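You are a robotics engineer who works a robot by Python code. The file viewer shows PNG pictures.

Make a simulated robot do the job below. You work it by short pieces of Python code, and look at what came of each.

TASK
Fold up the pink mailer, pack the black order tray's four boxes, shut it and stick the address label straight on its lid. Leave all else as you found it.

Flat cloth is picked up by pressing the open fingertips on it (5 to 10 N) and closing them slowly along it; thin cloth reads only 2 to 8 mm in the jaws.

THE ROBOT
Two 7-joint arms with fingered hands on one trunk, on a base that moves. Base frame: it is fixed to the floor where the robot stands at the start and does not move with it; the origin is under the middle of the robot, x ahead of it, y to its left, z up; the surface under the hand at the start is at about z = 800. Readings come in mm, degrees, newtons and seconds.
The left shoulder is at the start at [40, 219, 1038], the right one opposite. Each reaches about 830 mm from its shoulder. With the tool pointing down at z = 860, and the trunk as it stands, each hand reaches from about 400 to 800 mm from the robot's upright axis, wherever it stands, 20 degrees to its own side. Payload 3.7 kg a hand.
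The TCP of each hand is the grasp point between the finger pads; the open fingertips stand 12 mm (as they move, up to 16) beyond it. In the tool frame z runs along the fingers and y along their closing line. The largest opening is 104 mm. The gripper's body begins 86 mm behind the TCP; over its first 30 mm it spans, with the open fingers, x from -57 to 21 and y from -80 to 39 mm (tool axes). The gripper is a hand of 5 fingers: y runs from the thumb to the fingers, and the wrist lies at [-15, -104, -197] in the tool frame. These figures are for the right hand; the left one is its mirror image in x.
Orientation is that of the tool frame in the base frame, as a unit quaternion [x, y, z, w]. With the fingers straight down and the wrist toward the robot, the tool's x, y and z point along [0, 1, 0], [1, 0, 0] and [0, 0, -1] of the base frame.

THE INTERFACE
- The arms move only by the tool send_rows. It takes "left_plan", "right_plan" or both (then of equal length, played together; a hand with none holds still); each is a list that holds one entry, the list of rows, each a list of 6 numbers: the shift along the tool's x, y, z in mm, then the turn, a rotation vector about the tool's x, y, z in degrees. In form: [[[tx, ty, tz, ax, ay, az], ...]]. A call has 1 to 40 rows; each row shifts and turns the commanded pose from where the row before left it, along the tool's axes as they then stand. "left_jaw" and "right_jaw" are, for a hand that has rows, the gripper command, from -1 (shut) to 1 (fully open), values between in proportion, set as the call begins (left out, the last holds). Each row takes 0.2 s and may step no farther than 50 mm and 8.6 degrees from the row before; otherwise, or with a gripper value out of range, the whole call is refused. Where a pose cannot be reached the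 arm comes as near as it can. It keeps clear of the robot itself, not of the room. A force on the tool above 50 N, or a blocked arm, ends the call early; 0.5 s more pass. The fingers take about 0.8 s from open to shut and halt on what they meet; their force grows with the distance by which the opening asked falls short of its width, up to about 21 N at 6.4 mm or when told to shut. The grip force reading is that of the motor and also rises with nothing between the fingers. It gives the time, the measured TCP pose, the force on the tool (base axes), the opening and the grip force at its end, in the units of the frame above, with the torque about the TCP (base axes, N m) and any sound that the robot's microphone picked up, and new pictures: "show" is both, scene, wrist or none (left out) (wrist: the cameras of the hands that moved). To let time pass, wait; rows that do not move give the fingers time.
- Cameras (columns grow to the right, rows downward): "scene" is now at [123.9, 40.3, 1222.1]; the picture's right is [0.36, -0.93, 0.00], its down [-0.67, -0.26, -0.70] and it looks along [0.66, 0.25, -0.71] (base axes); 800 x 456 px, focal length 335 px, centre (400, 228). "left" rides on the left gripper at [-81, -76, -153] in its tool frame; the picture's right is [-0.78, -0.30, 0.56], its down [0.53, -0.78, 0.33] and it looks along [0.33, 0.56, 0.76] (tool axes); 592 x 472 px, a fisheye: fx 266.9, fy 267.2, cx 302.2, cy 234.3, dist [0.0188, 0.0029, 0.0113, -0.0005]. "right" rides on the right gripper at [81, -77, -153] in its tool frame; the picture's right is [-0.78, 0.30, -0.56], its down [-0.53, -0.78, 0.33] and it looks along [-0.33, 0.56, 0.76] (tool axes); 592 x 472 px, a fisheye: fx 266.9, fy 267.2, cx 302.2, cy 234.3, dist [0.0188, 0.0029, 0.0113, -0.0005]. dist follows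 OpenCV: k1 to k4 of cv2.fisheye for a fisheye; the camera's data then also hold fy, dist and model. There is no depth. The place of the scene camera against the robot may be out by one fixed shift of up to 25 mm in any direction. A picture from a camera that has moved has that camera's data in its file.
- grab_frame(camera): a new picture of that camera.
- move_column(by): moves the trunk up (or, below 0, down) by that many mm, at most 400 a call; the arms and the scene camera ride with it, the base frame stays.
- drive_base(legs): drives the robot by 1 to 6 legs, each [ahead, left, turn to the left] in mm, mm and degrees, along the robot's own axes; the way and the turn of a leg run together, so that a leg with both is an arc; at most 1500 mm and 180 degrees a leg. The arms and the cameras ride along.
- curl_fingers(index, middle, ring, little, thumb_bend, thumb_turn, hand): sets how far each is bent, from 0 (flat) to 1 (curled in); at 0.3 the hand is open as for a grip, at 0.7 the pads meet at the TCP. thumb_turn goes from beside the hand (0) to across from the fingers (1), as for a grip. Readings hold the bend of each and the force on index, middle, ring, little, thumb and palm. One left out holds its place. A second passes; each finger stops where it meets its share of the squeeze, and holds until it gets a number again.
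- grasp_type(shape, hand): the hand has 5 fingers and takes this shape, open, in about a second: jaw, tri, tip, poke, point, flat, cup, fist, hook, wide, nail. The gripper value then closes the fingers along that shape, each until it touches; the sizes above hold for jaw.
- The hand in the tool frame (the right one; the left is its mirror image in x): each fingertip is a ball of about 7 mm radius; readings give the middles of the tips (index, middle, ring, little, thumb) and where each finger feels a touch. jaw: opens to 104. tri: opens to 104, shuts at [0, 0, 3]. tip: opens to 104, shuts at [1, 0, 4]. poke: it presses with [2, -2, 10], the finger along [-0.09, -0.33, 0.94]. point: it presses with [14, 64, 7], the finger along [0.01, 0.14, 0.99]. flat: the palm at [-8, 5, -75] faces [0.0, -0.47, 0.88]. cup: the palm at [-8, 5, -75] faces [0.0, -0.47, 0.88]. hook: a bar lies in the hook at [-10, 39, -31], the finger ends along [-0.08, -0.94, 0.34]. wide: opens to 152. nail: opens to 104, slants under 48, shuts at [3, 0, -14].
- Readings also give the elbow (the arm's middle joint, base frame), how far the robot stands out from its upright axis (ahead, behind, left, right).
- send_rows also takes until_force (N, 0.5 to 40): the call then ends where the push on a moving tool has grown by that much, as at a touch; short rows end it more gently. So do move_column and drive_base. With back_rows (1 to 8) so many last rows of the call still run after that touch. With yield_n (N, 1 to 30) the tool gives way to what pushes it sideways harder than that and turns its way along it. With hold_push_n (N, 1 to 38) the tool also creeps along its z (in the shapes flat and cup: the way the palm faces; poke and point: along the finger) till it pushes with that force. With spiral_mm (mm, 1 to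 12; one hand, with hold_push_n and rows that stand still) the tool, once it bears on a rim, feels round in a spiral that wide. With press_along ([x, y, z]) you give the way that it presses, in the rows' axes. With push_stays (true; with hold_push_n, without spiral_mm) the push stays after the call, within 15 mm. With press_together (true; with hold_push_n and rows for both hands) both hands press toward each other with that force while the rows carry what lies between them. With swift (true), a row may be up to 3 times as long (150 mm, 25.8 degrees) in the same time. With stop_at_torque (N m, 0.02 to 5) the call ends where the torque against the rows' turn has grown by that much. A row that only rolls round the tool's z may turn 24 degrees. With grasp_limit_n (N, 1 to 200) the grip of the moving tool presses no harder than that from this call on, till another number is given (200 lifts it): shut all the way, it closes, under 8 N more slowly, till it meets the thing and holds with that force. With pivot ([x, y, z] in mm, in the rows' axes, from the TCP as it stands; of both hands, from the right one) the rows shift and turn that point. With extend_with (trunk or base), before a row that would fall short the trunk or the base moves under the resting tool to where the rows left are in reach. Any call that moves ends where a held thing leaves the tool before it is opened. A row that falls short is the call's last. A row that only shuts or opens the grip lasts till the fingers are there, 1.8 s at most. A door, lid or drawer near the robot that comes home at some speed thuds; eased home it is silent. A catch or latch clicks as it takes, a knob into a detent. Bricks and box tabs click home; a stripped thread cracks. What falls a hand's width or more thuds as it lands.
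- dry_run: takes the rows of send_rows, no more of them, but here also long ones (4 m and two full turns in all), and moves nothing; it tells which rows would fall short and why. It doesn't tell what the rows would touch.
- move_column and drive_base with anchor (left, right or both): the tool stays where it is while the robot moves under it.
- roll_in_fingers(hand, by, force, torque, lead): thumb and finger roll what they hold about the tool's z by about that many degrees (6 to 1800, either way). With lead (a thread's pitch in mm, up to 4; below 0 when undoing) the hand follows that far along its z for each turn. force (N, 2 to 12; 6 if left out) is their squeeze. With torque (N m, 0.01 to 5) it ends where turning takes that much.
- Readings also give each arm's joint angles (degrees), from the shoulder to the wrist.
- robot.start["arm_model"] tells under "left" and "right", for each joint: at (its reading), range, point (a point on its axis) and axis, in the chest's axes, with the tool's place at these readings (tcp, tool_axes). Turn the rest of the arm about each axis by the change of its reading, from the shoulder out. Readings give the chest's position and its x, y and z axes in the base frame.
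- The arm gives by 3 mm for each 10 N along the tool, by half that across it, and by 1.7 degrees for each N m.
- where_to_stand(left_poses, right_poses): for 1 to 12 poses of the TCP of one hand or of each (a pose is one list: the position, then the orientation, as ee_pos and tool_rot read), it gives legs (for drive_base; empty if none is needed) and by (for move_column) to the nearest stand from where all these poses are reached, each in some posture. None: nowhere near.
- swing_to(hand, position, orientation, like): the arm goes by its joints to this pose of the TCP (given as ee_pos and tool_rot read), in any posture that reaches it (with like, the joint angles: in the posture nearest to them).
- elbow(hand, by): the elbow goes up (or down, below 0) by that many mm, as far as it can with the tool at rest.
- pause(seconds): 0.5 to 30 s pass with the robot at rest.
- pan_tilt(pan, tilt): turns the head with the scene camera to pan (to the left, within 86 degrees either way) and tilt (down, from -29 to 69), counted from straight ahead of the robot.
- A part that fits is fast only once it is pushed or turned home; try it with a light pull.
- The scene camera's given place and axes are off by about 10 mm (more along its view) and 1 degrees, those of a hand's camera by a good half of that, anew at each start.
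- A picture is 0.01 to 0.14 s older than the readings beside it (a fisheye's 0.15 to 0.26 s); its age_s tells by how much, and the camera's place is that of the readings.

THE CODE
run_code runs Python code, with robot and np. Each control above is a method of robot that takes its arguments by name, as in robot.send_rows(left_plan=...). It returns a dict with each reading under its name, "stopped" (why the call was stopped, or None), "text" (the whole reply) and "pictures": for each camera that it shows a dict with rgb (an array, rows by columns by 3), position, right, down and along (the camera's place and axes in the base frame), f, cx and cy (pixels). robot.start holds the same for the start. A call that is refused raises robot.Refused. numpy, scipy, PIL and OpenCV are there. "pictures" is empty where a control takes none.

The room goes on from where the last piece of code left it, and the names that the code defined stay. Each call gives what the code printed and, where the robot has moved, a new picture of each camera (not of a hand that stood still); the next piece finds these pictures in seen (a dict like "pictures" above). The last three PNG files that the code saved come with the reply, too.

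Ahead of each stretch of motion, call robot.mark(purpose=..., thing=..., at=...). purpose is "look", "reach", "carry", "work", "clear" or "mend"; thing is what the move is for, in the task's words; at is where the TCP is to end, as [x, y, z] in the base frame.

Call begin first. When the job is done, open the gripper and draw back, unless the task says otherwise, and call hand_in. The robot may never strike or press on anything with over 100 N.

Request:
begin()

```text
The code runs in /workdir/runs/start0.
clock: 0.0
left_ee_pos: [424.2, 286.0, 1084.0]
left_tool_rot: [0.707, 0.707, 0.0, 0.0]
left_wrist_force: [0.2, -0.2, -0.6]
left_wrist_torque: [-0.03, -0.02, 0.03]
left_grip_width: 103.5
left_finger_force: 0.0
left_shape: jaw
left_bend: [0.3, 0.3, 0.3, 0.3, 0.3, 0.97]
left_finger forces: [0.0, 0.0, 0.0, 0.1, 0.0, 0.1]
left_fingertips: [[-6.5, 58.1, 2.6], [11.6, 59.2, 4.4], [28.4, 59.3, 0.0], [42.7, 56.6, -18.9], [0.8, -58.7, 2.2]]
left_joint angles: [93.2, 55.4, -40.4, 110.9, 78.8, -115.2, 44.8]
left_elbow: [230.5, 471.0, 1064.9]
right_ee_pos: [467.4, -62.1, 1049.8]
right_tool_rot: [0.707, 0.707, -0.001, 0.0]
right_wrist_force: [-0.2, 0.3, -0.1]
right_wrist_torque: [0.0, 0.01, 0.01]
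right_grip_width: 103.3
right_finger_force: 0.0
right_shape: jaw
right_bend: [0.3, 0.3, 0.3, 0.3, 0.3, 0.97]
right_finger forces: [0.0, 0.1, 0.0, 0.1, 0.1, 0.0]
right_fingertips: [[6.9, 57.5, 3.1], [-11.0, 58.9, 4.4], [-28.9, 58.8, 0.6], [-42.9, 57.0, -19.2], [0.3, -58.8, 1.4]]
right_joint angles: [104.6, 25.7, -66.9, 103.7, -107.3, 106.6, -108.7]
right_elbow: [323.1, -341.7, 1118.9]
trunk travel left (down, up): [-275.0, 196.0]
robot x, y, heading: [-3.4, 0.6, 0.0]
stands out: [544.0, 409.0, 553.0, 408.0]
chest position: [1.0, 0.8, 1037.1]
chest axes: [[1.0, 0.0, -0.0016], [0.0, 1.0, -0.001], [0.0016, 0.001, 1.0]]
head pan, tilt: [21.0, 45.4]
at 0 s; pictures: scene, right, left
```

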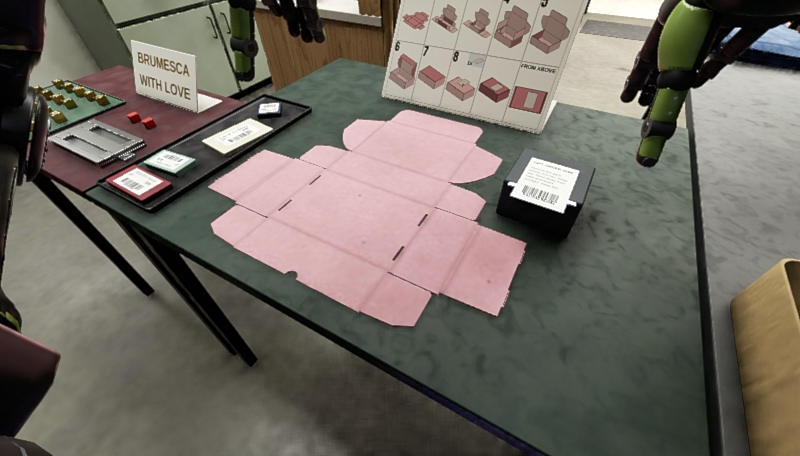

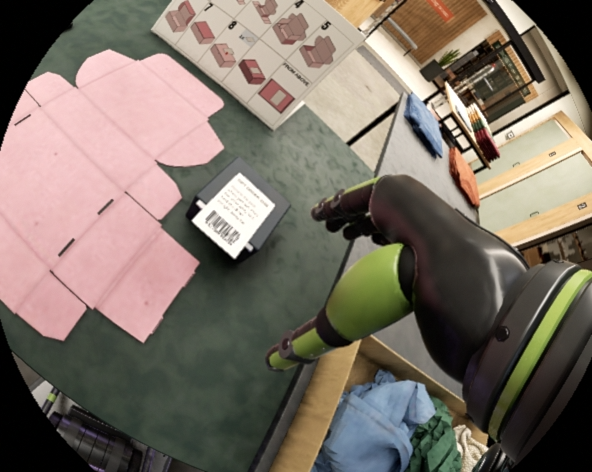

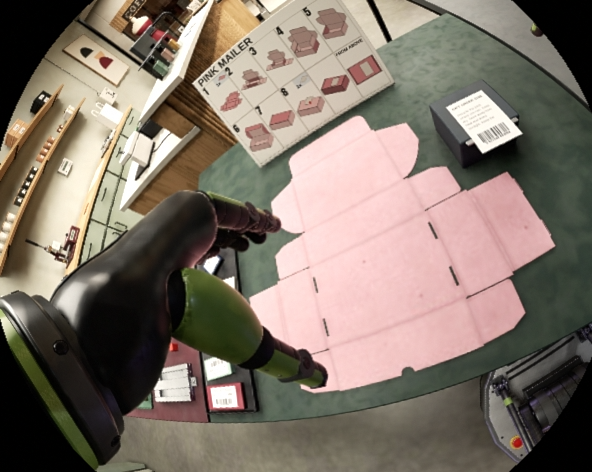

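```python
from PIL import Image
import cv2, json, os
print(os.getcwd(), os.listdir('.'))
st=robot.start
for k,v in st.items():
    if k not in('pictures','text'): print(k, v)
for c,p in st['pictures'].items():
    print(c,{k:v for k,v in p.items() if k!='rgb'})
def save(img,name,box=None,s=2):
    im=Image.fromarray(img)
    if box: im=im.crop(box)
    im=im.resize((int(im.width*s),int(im.height*s)),Image.LANCZOS)
    im.save(name)
save(st['pictures']['scene']['rgb'],'a.png',(340,0,620,160),5)
save(st['pictures']['left']['rgb'],'b.png',(180,0,410,180),6)
save(st['pictures']['scene']['rgb'],'c.png',None,2)
```

```text
/workdir/runs/start0 ['now.json', '.link', '.new', '.mark', '.shown', 'printed.txt', 'pics']
stopped None
clock 0.0
left_ee_pos [424.2, 286.0, 1084.0]
left_tool_rot [0.707, 0.707, 0.0, 0.0]
left_wrist_force [0.2, -0.2, -0.6]
left_wrist_torque [-0.03, -0.02, 0.03]
left_grip_width 103.5
left_finger_force 0.0
left_shape jaw
left_bend [0.3, 0.3, 0.3, 0.3, 0.3, 0.97]
left_finger forces [0.0, 0.0, 0.0, 0.1, 0.0, 0.1]
left_fingertips [[-6.5, 58.1, 2.6], [11.6, 59.2, 4.4], [28.4, 59.3, 0.0], [42.7, 56.6, -18.9], [0.8, -58.7, 2.2]]
left_joint angles [93.2, 55.4, -40.4, 110.9, 78.8, -115.2, 44.8]
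left_elbow [230.5, 471.0, 1064.9]
right_ee_pos [467.4, -62.1, 1049.8]
right_tool_rot [0.707, 0.707, -0.001, 0.0]
right_wrist_force [-0.2, 0.3, -0.1]
right_wrist_torque [0.0, 0.01, 0.01]
right_grip_width 103.3
right_finger_force 0.0
right_shape jaw
right_bend [0.3, 0.3, 0.3, 0.3, 0.3, 0.97]
right_finger forces [0.0, 0.1, 0.0, 0.1, 0.1, 0.0]
right_fingertips [[6.9, 57.5, 3.1], [-11.0, 58.9, 4.4], [-28.9, 58.8, 0.6], [-42.9, 57.0, -19.2], [0.3, -58.8, 1.4]]
right_joint angles [104.6, 25.7, -66.9, 103.7, -107.3, 106.6, -108.7]
right_elbow [323.1, -341.7, 1118.9]
trunk travel left (down, up) [-275.0, 196.0]
robot x, y, heading [-3.4, 0.6, 0.0]
stands out [544.0, 409.0, 553.0, 408.0]
chest position [1.0, 0.8, 1037.1]
chest axes [[1.0, 0.0, -0.0016], [0.0, 1.0, -0.001], [0.0016, 0.001, 1.0]]
head pan, tilt [21.0, 45.4]
arm_model {'left': {'at': [93.23, 55.42, -40.43, 110.88, 78.8, -115.21, 44.77], 'range': [[-66.0, 170.0], [-23.0, 147.0], [-147.0, 147.0], [2.0, 144.0], [-164.0, 164.0], [-115.0, 115.0], [-172.0, 172.0]], 'point': [[38.4, 149.6, 0.8], [38.4, 218.1, 0.9], [92.3, 296.4, 4.1], [227.9, 471.8, 27.4], [265.9, 424.8, 101.7], [316.6, 297.8, 246.4], [349.8, 297.8, 202.5]], 'axis': [[0.0, -1.0, -0.001], [-0.0579, -0.001, 0.9983], [-0.5666, -0.8233, -0.0337], [0.6632, -0.4314, -0.6116], [-0.255, 0.638, -0.7266], [-0.5614, -0.7095, -0.426], [-0.6037, -0.001, 0.7972]], 'slides': [False, False, False, False, False, False, False], 'tcp': [421.5, 283.0, 49.4], 'tool_axes': [[-0.0001, 1.0, 0.0013], [1.0, 0.0001, 0.0023], [0.0023, 0.0013, -1.0]]}, 'right': {'at': [104.59, 25.67, -66.9, 103.66, -107.27, 106.6, -108.68], 'range': [[-66.0, 170.0], [-23.0, 147.0], [-147.0, 147.0], [2.0, 144.0], [-164.0, 164.0], [-115.0, 115.0], [-172.0, 172.0]], 'point': [[38.4, -151.7, 0.5], [38.4, -220.2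, 0.4], [121.4, -261.5, 22.1], [320.7, -341.1, 82.4], [345.7, -260.6, 127.8], [360.1, -79.9, 210.3], [393.3, -79.9, 166.4]], 'axis': [[0.0, -1.0, -0.001], [0.2534, 0.001, -0.9674], [0.8719, -0.4334, 0.228], [-0.3975, -0.3545, 0.8464], [0.0721, 0.9075, 0.4139], [-0.7555, 0.3206, -0.5714], [0.6035, 0.0009, -0.7974]], 'slides': [False, False, False, False, False, False, False], 'tcp': [464.9, -64.7, 13.2], 'tool_axes': [[-0.0003, 1.0, 0.001], [1.0, 0.0003, 0.0021], [0.0021, 0.001, -1.0]]}}
scene {'position': array([ 123.9,   40.3, 1222.1]), 'right': array([ 3.579e-01, -9.338e-01,  4.000e-04]), 'down': array([-0.6654, -0.2553, -0.7014]), 'along': array([ 0.6551,  0.2508, -0.7128]), 'f': 335.3, 'cx': 400.0, 'cy': 228.0, 'age_s': 0.02}
right {'position': array([ 392.3,   16.4, 1200.8]), 'right': array([ 0.2971, -0.7753,  0.5573]), 'down': array([-0.7774, -0.5353, -0.3301]), 'along': array([ 0.5543, -0.3352, -0.7619]), 'f': 266.9, 'cx': 302.2, 'cy': 234.3, 'fy': 267.2, 'dist': array([ 0.0188,  0.0029,  0.0113, -0.0005]), 'model': 'fisheye', 'age_s': 0.251}
left {'position': array([ 348. ,  203.3, 1237.1]), 'right': array([-0.2972, -0.7768, -0.5551]), 'down': array([-0.7771,  0.5346, -0.332 ]), 'along': array([ 0.5547,  0.3327, -0.7626]), 'f': 266.9, 'cx': 302.2, 'cy': 234.3, 'fy': 267.2, 'dist': array([ 0.0188,  0.0029,  0.0113, -0.0005]), 'model': 'fisheye', 'age_s': 0.239}
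at 0 s; pictures: a.png, b.png, c.png
```

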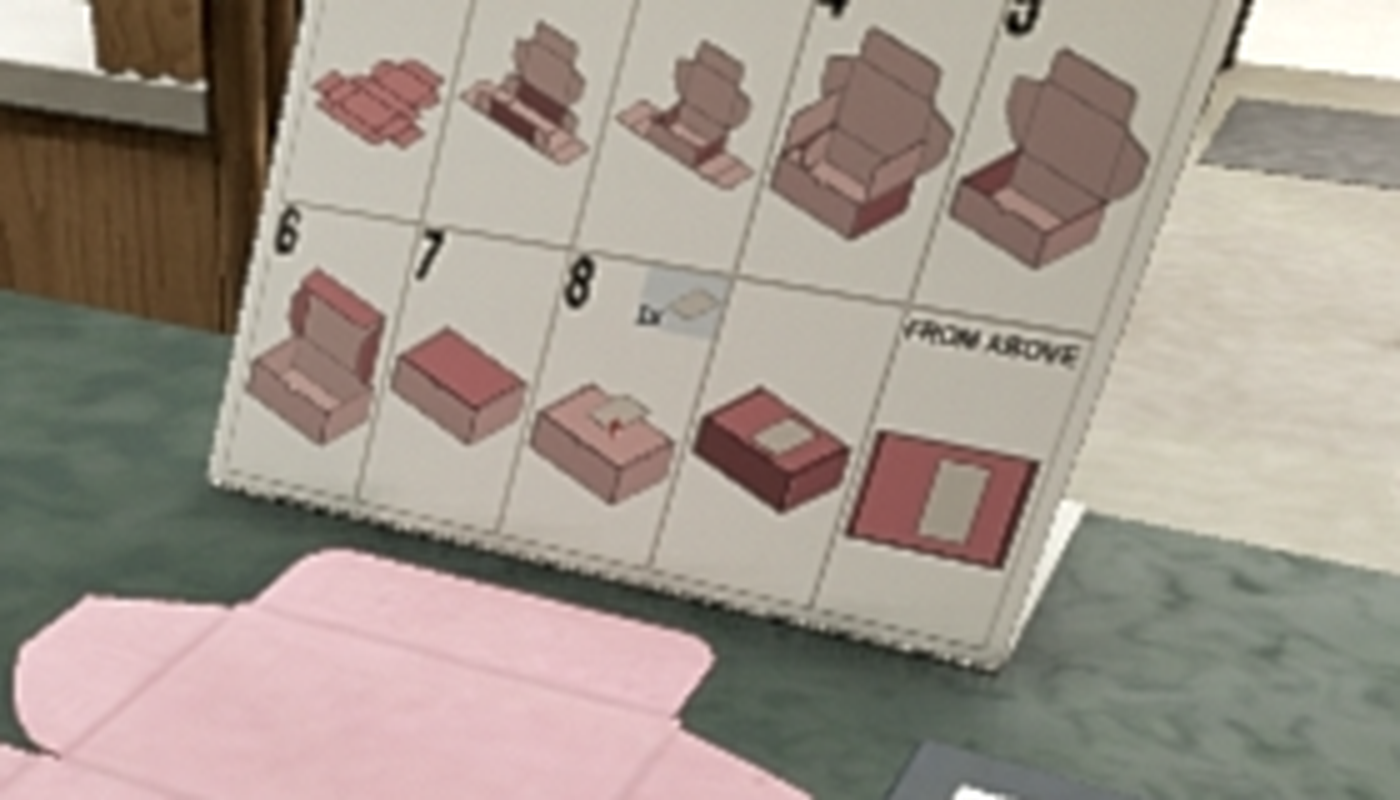

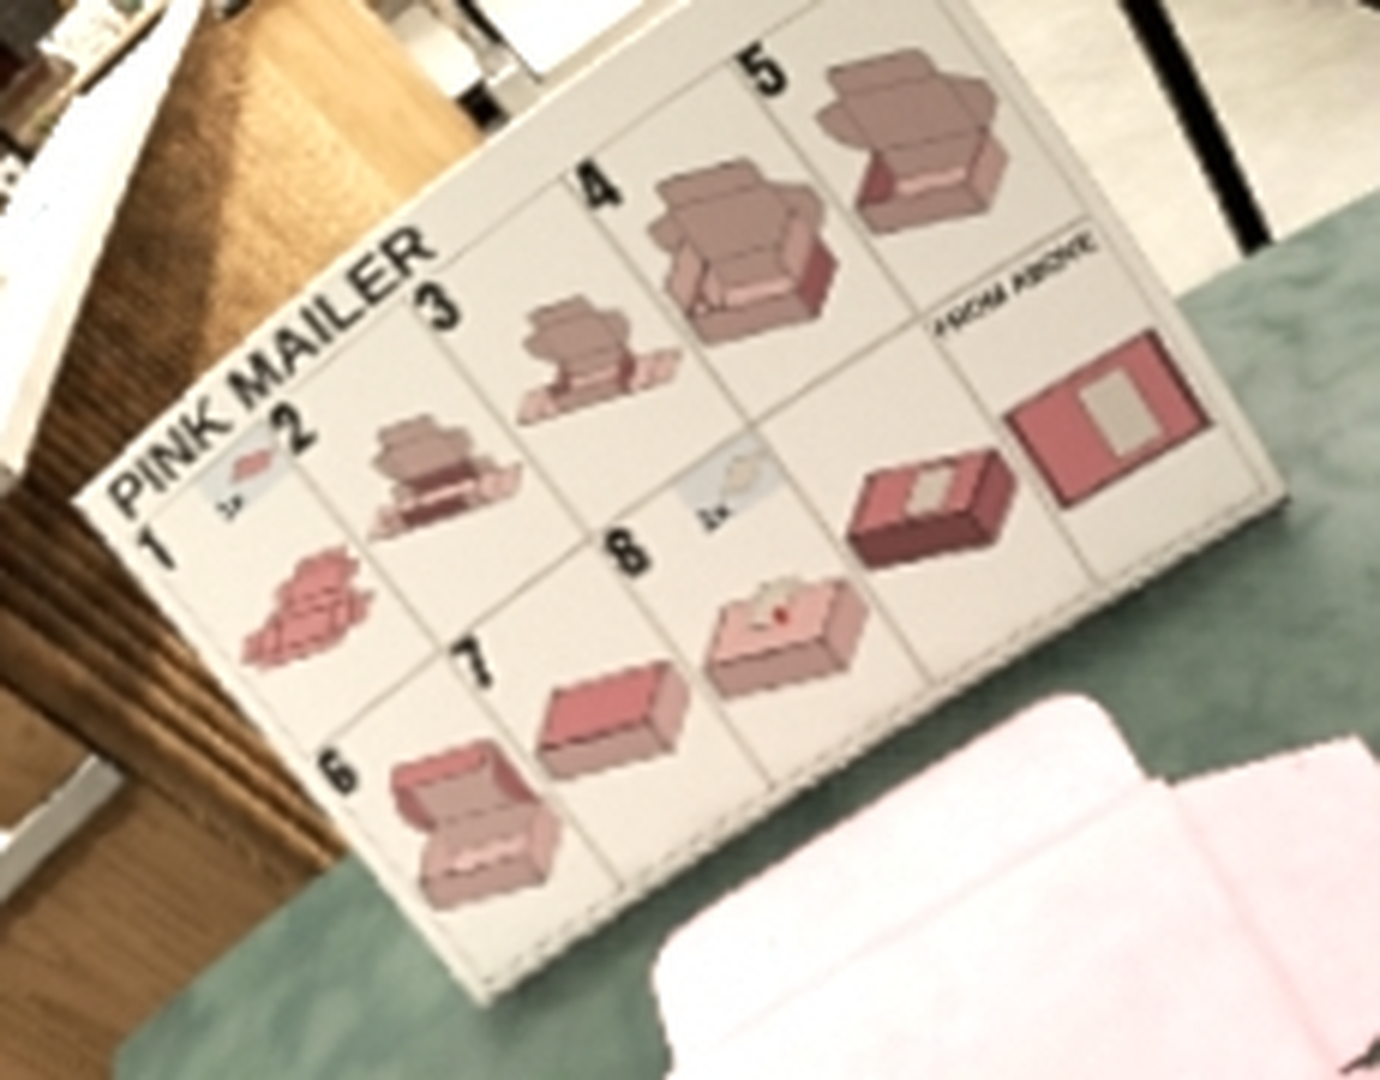

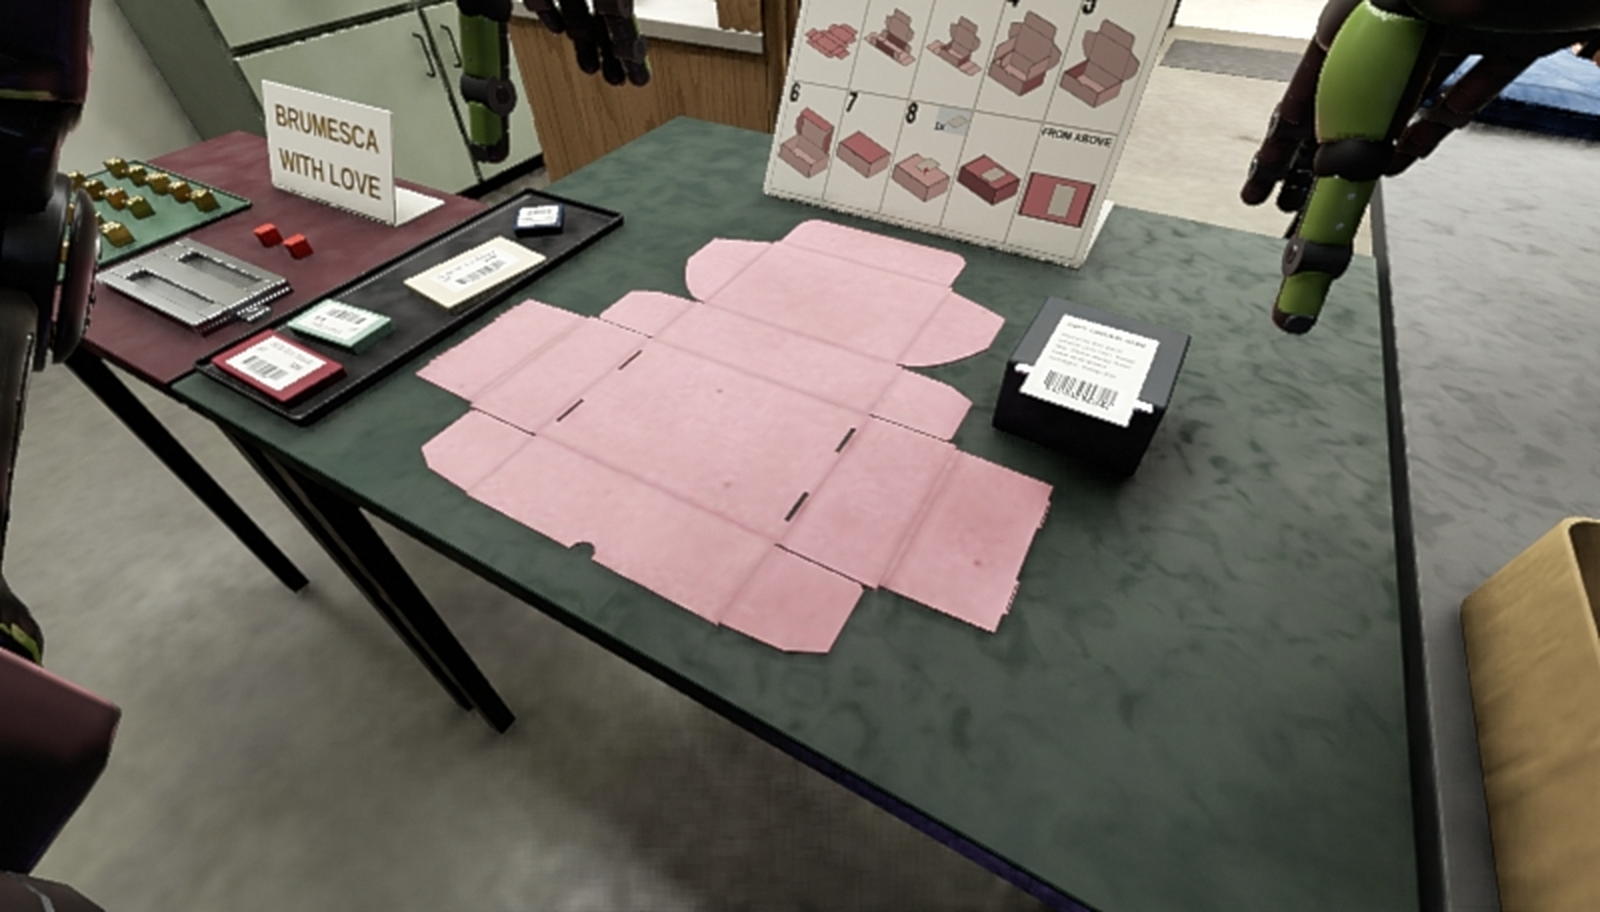

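```python
from scipy.spatial.transform import Rotation as Rot
from PIL import ImageDraw
def proj(c,P):
    P=np.asarray(P,float); d=P-c['position']
    x=d@c['right']; y=d@c['down']; z=d@c['along']
    if c.get('model')=='fisheye':
        r=np.hypot(x,y); th=np.arctan2(r,z); k=c['dist']
        td=th*(1+k[0]*th**2+k[1]*th**4+k[2]*th**6+k[3]*th**8)
        s=td/np.maximum(r,1e-9)
        return np.stack([c['cx']+c['f']*x*s,c['cy']+c['fy']*y*s],-1)
    z=np.where(z>1,z,1e-3)
    return np.stack([c['cx']+c['f']*x/z,c['cy']+c['f']*y/z],-1)
def ray(c,u,v):
    if c.get('model')=='fisheye':
        a=(u-c['cx'])/c['f']; b=(v-c['cy'])/c['fy']; td=np.hypot(a,b); k=c['dist']; th=td
        for i in range(30):
            th=td/(1+k[0]*th**2+k[1]*th**4+k[2]*th**6+k[3]*th**8)
        s=np.sin(th)/max(td,1e-9); d=a*s*c['right']+b*s*c['down']+np.cos(th)*c['along']
    else:
        d=(u-c['cx'])/c['f']*c['right']+(v-c['cy'])/c['f']*c['down']+c['along']
    return d/np.linalg.norm(d)
def onz(c,u,v,z):
    d=ray(c,u,v); return c['position']+d*(z-c['position'][2])/d[2]
def tri(obs):
    A=np.zeros((3,3)); b=np.zeros(3)
    for c,u,v in obs:
        d=ray(c,u,v); M=np.eye(3)-np.outer(d,d); A+=M; b+=M@c['position']
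    P=np.linalg.solve(A,b)
    return P,[np.round(proj(c,P)-[u,v],1) for c,u,v in obs]
def ortho(c,z,xr,yr,s=2,name=None,grid=50):
    xs=np.arange(xr[1],xr[0],-1/s); ys=np.arange(yr[1],yr[0],-1/s)
    X,Y=np.meshgrid(xs,ys,indexing='ij')
    uv=proj(c,np.stack([X,Y,np.full_like(X,z)],-1)).astype(np.float32)
    im=cv2.remap(c['rgb'],uv[...,0]-0.5,uv[...,1]-0.5,cv2.INTER_CUBIC)
    I=Image.fromarray(im)
    if grid:
        D=ImageDraw.Draw(I,'RGBA')
        for x in range(int(np.ceil(xr[0]/grid)*grid),int(xr[1]),grid):
            r=(xr[1]-x)*s; D.line([(0,r),(I.width,r)],fill=(0,255,255,70)); D.text((2,r),str(x),fill=(255,255,0,255))
        for y in range(int(np.ceil(yr[0]/grid)*grid),int(yr[1]),grid):
            q=(yr[1]-y)*s; D.line([(q,0),(q,I.height)],fill=(0,255,255,70)); D.text((q+2,2),str(y),fill=(255,255,0,255))
    if name: I.save(name)
    return I
P0=st['pictures']
for n,c in zip('abc',['scene','left','right']):
    ortho(P0[c],800,(250,900),(-200,750),1.6,n+'.png')
```

```text
at 0 s; pictures: a.png, b.png, c.png
```

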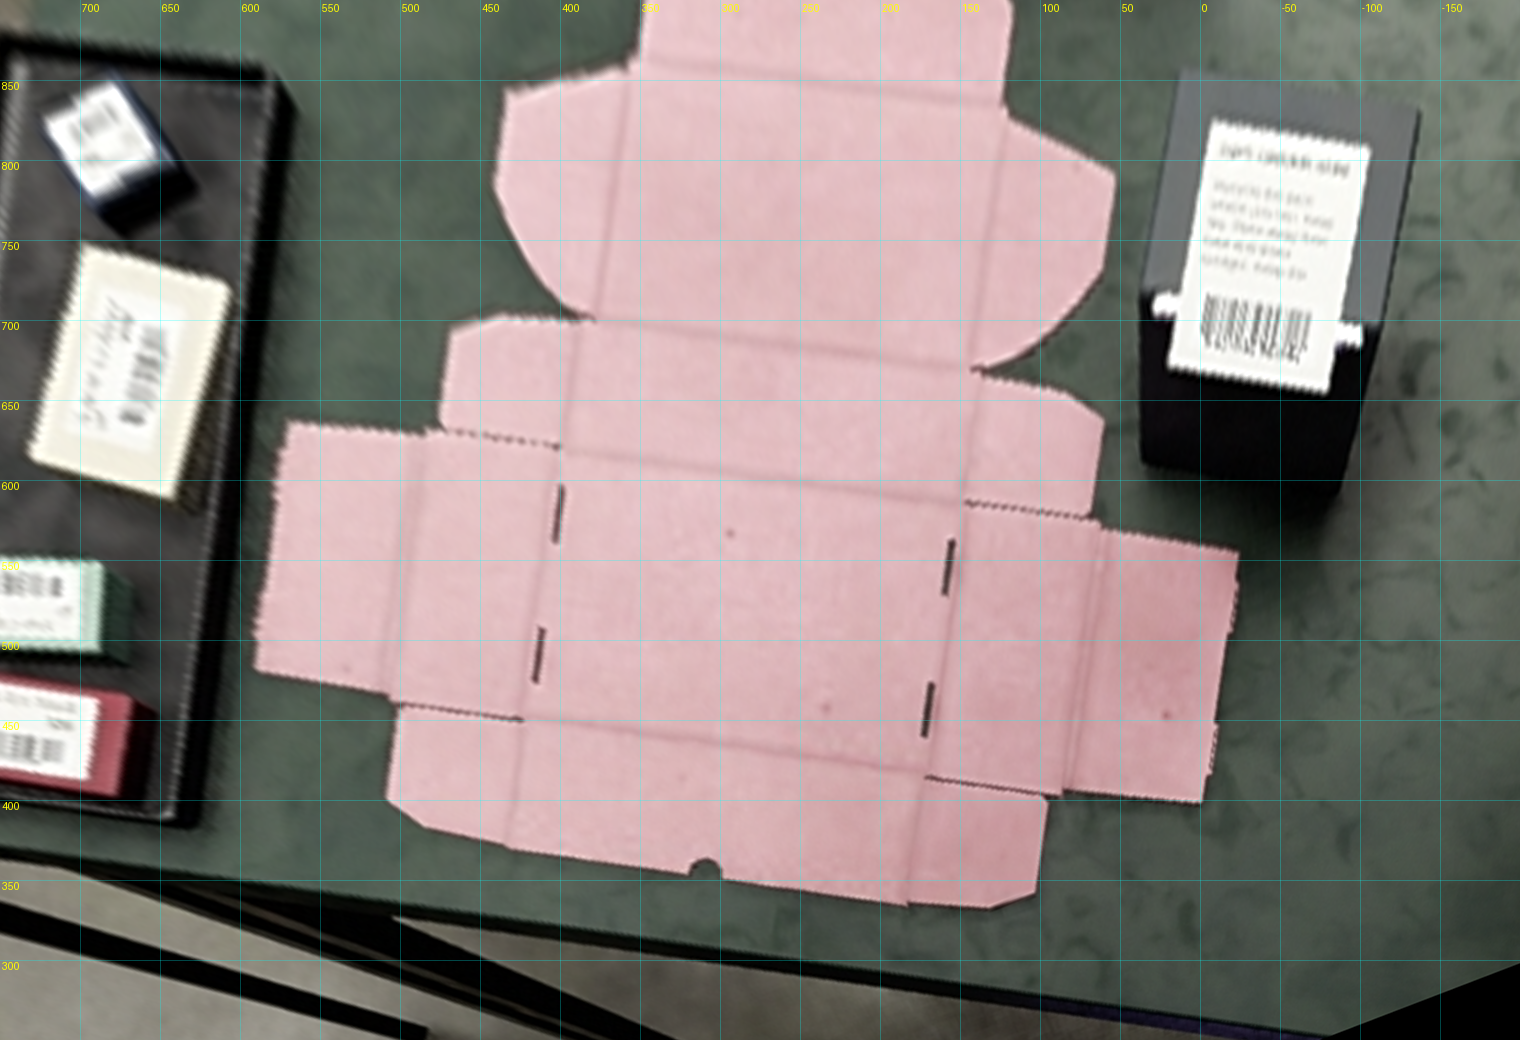

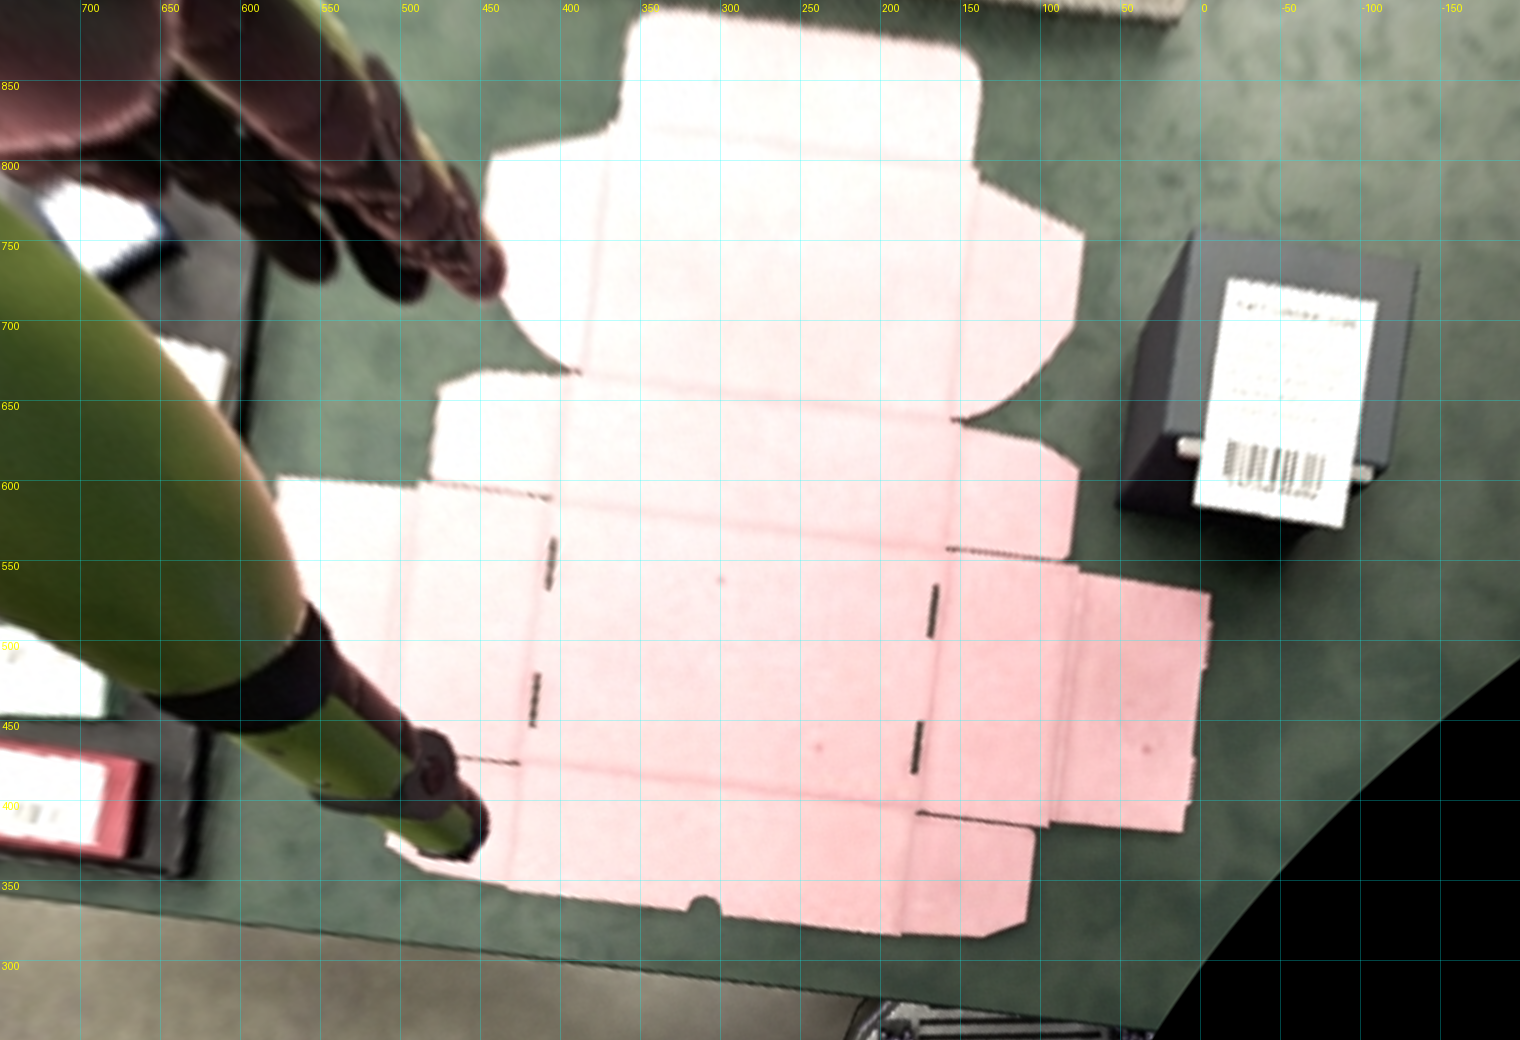

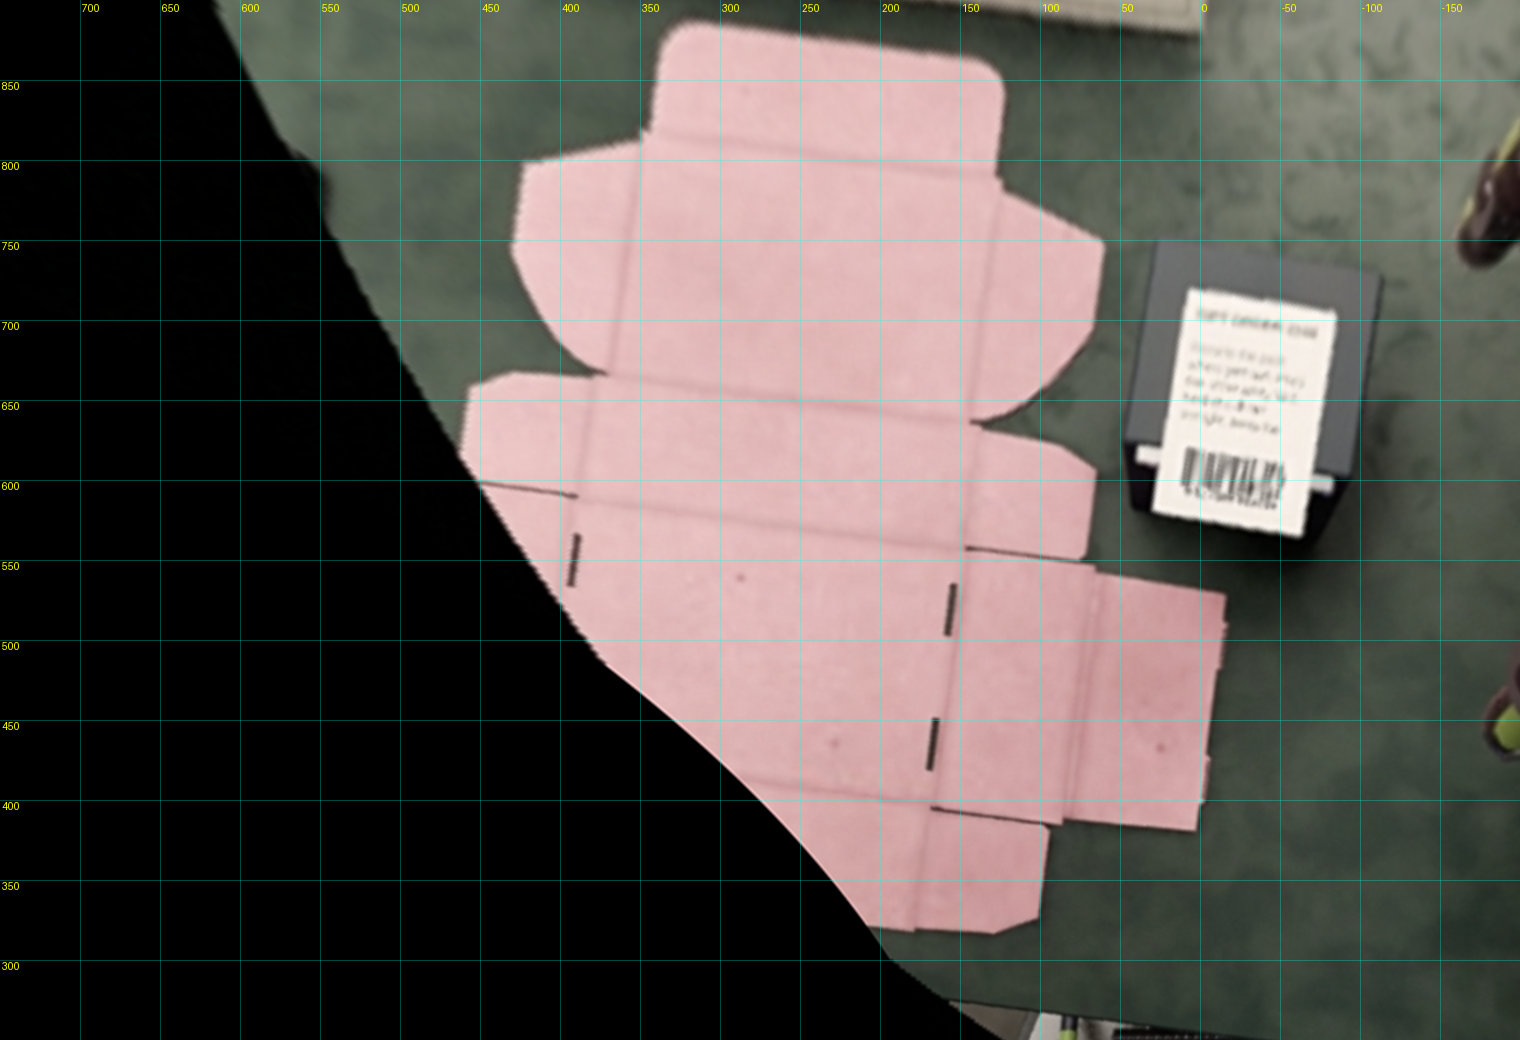

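```python
def avg(cam,n=6):
    fr=[robot.grab_frame(camera=cam)['pictures'][cam] for i in range(n)]
    c=dict(fr[-1]); c['rgb']=np.mean([f['rgb'].astype(float) for f in fr],0).round().astype(np.uint8); return c
A0={c:avg(c) for c in ['scene','left','right']}
save(A0['scene']['rgb'],'a.png',(190,100,560,340),4.2)
save(A0['right']['rgb'],'b.png',(0,30,300,360),4)
save(A0['left']['rgb'],'c.png',(230,100,570,410),4)
```

```text
at 0 s; pictures: a.png, b.png, c.png
```

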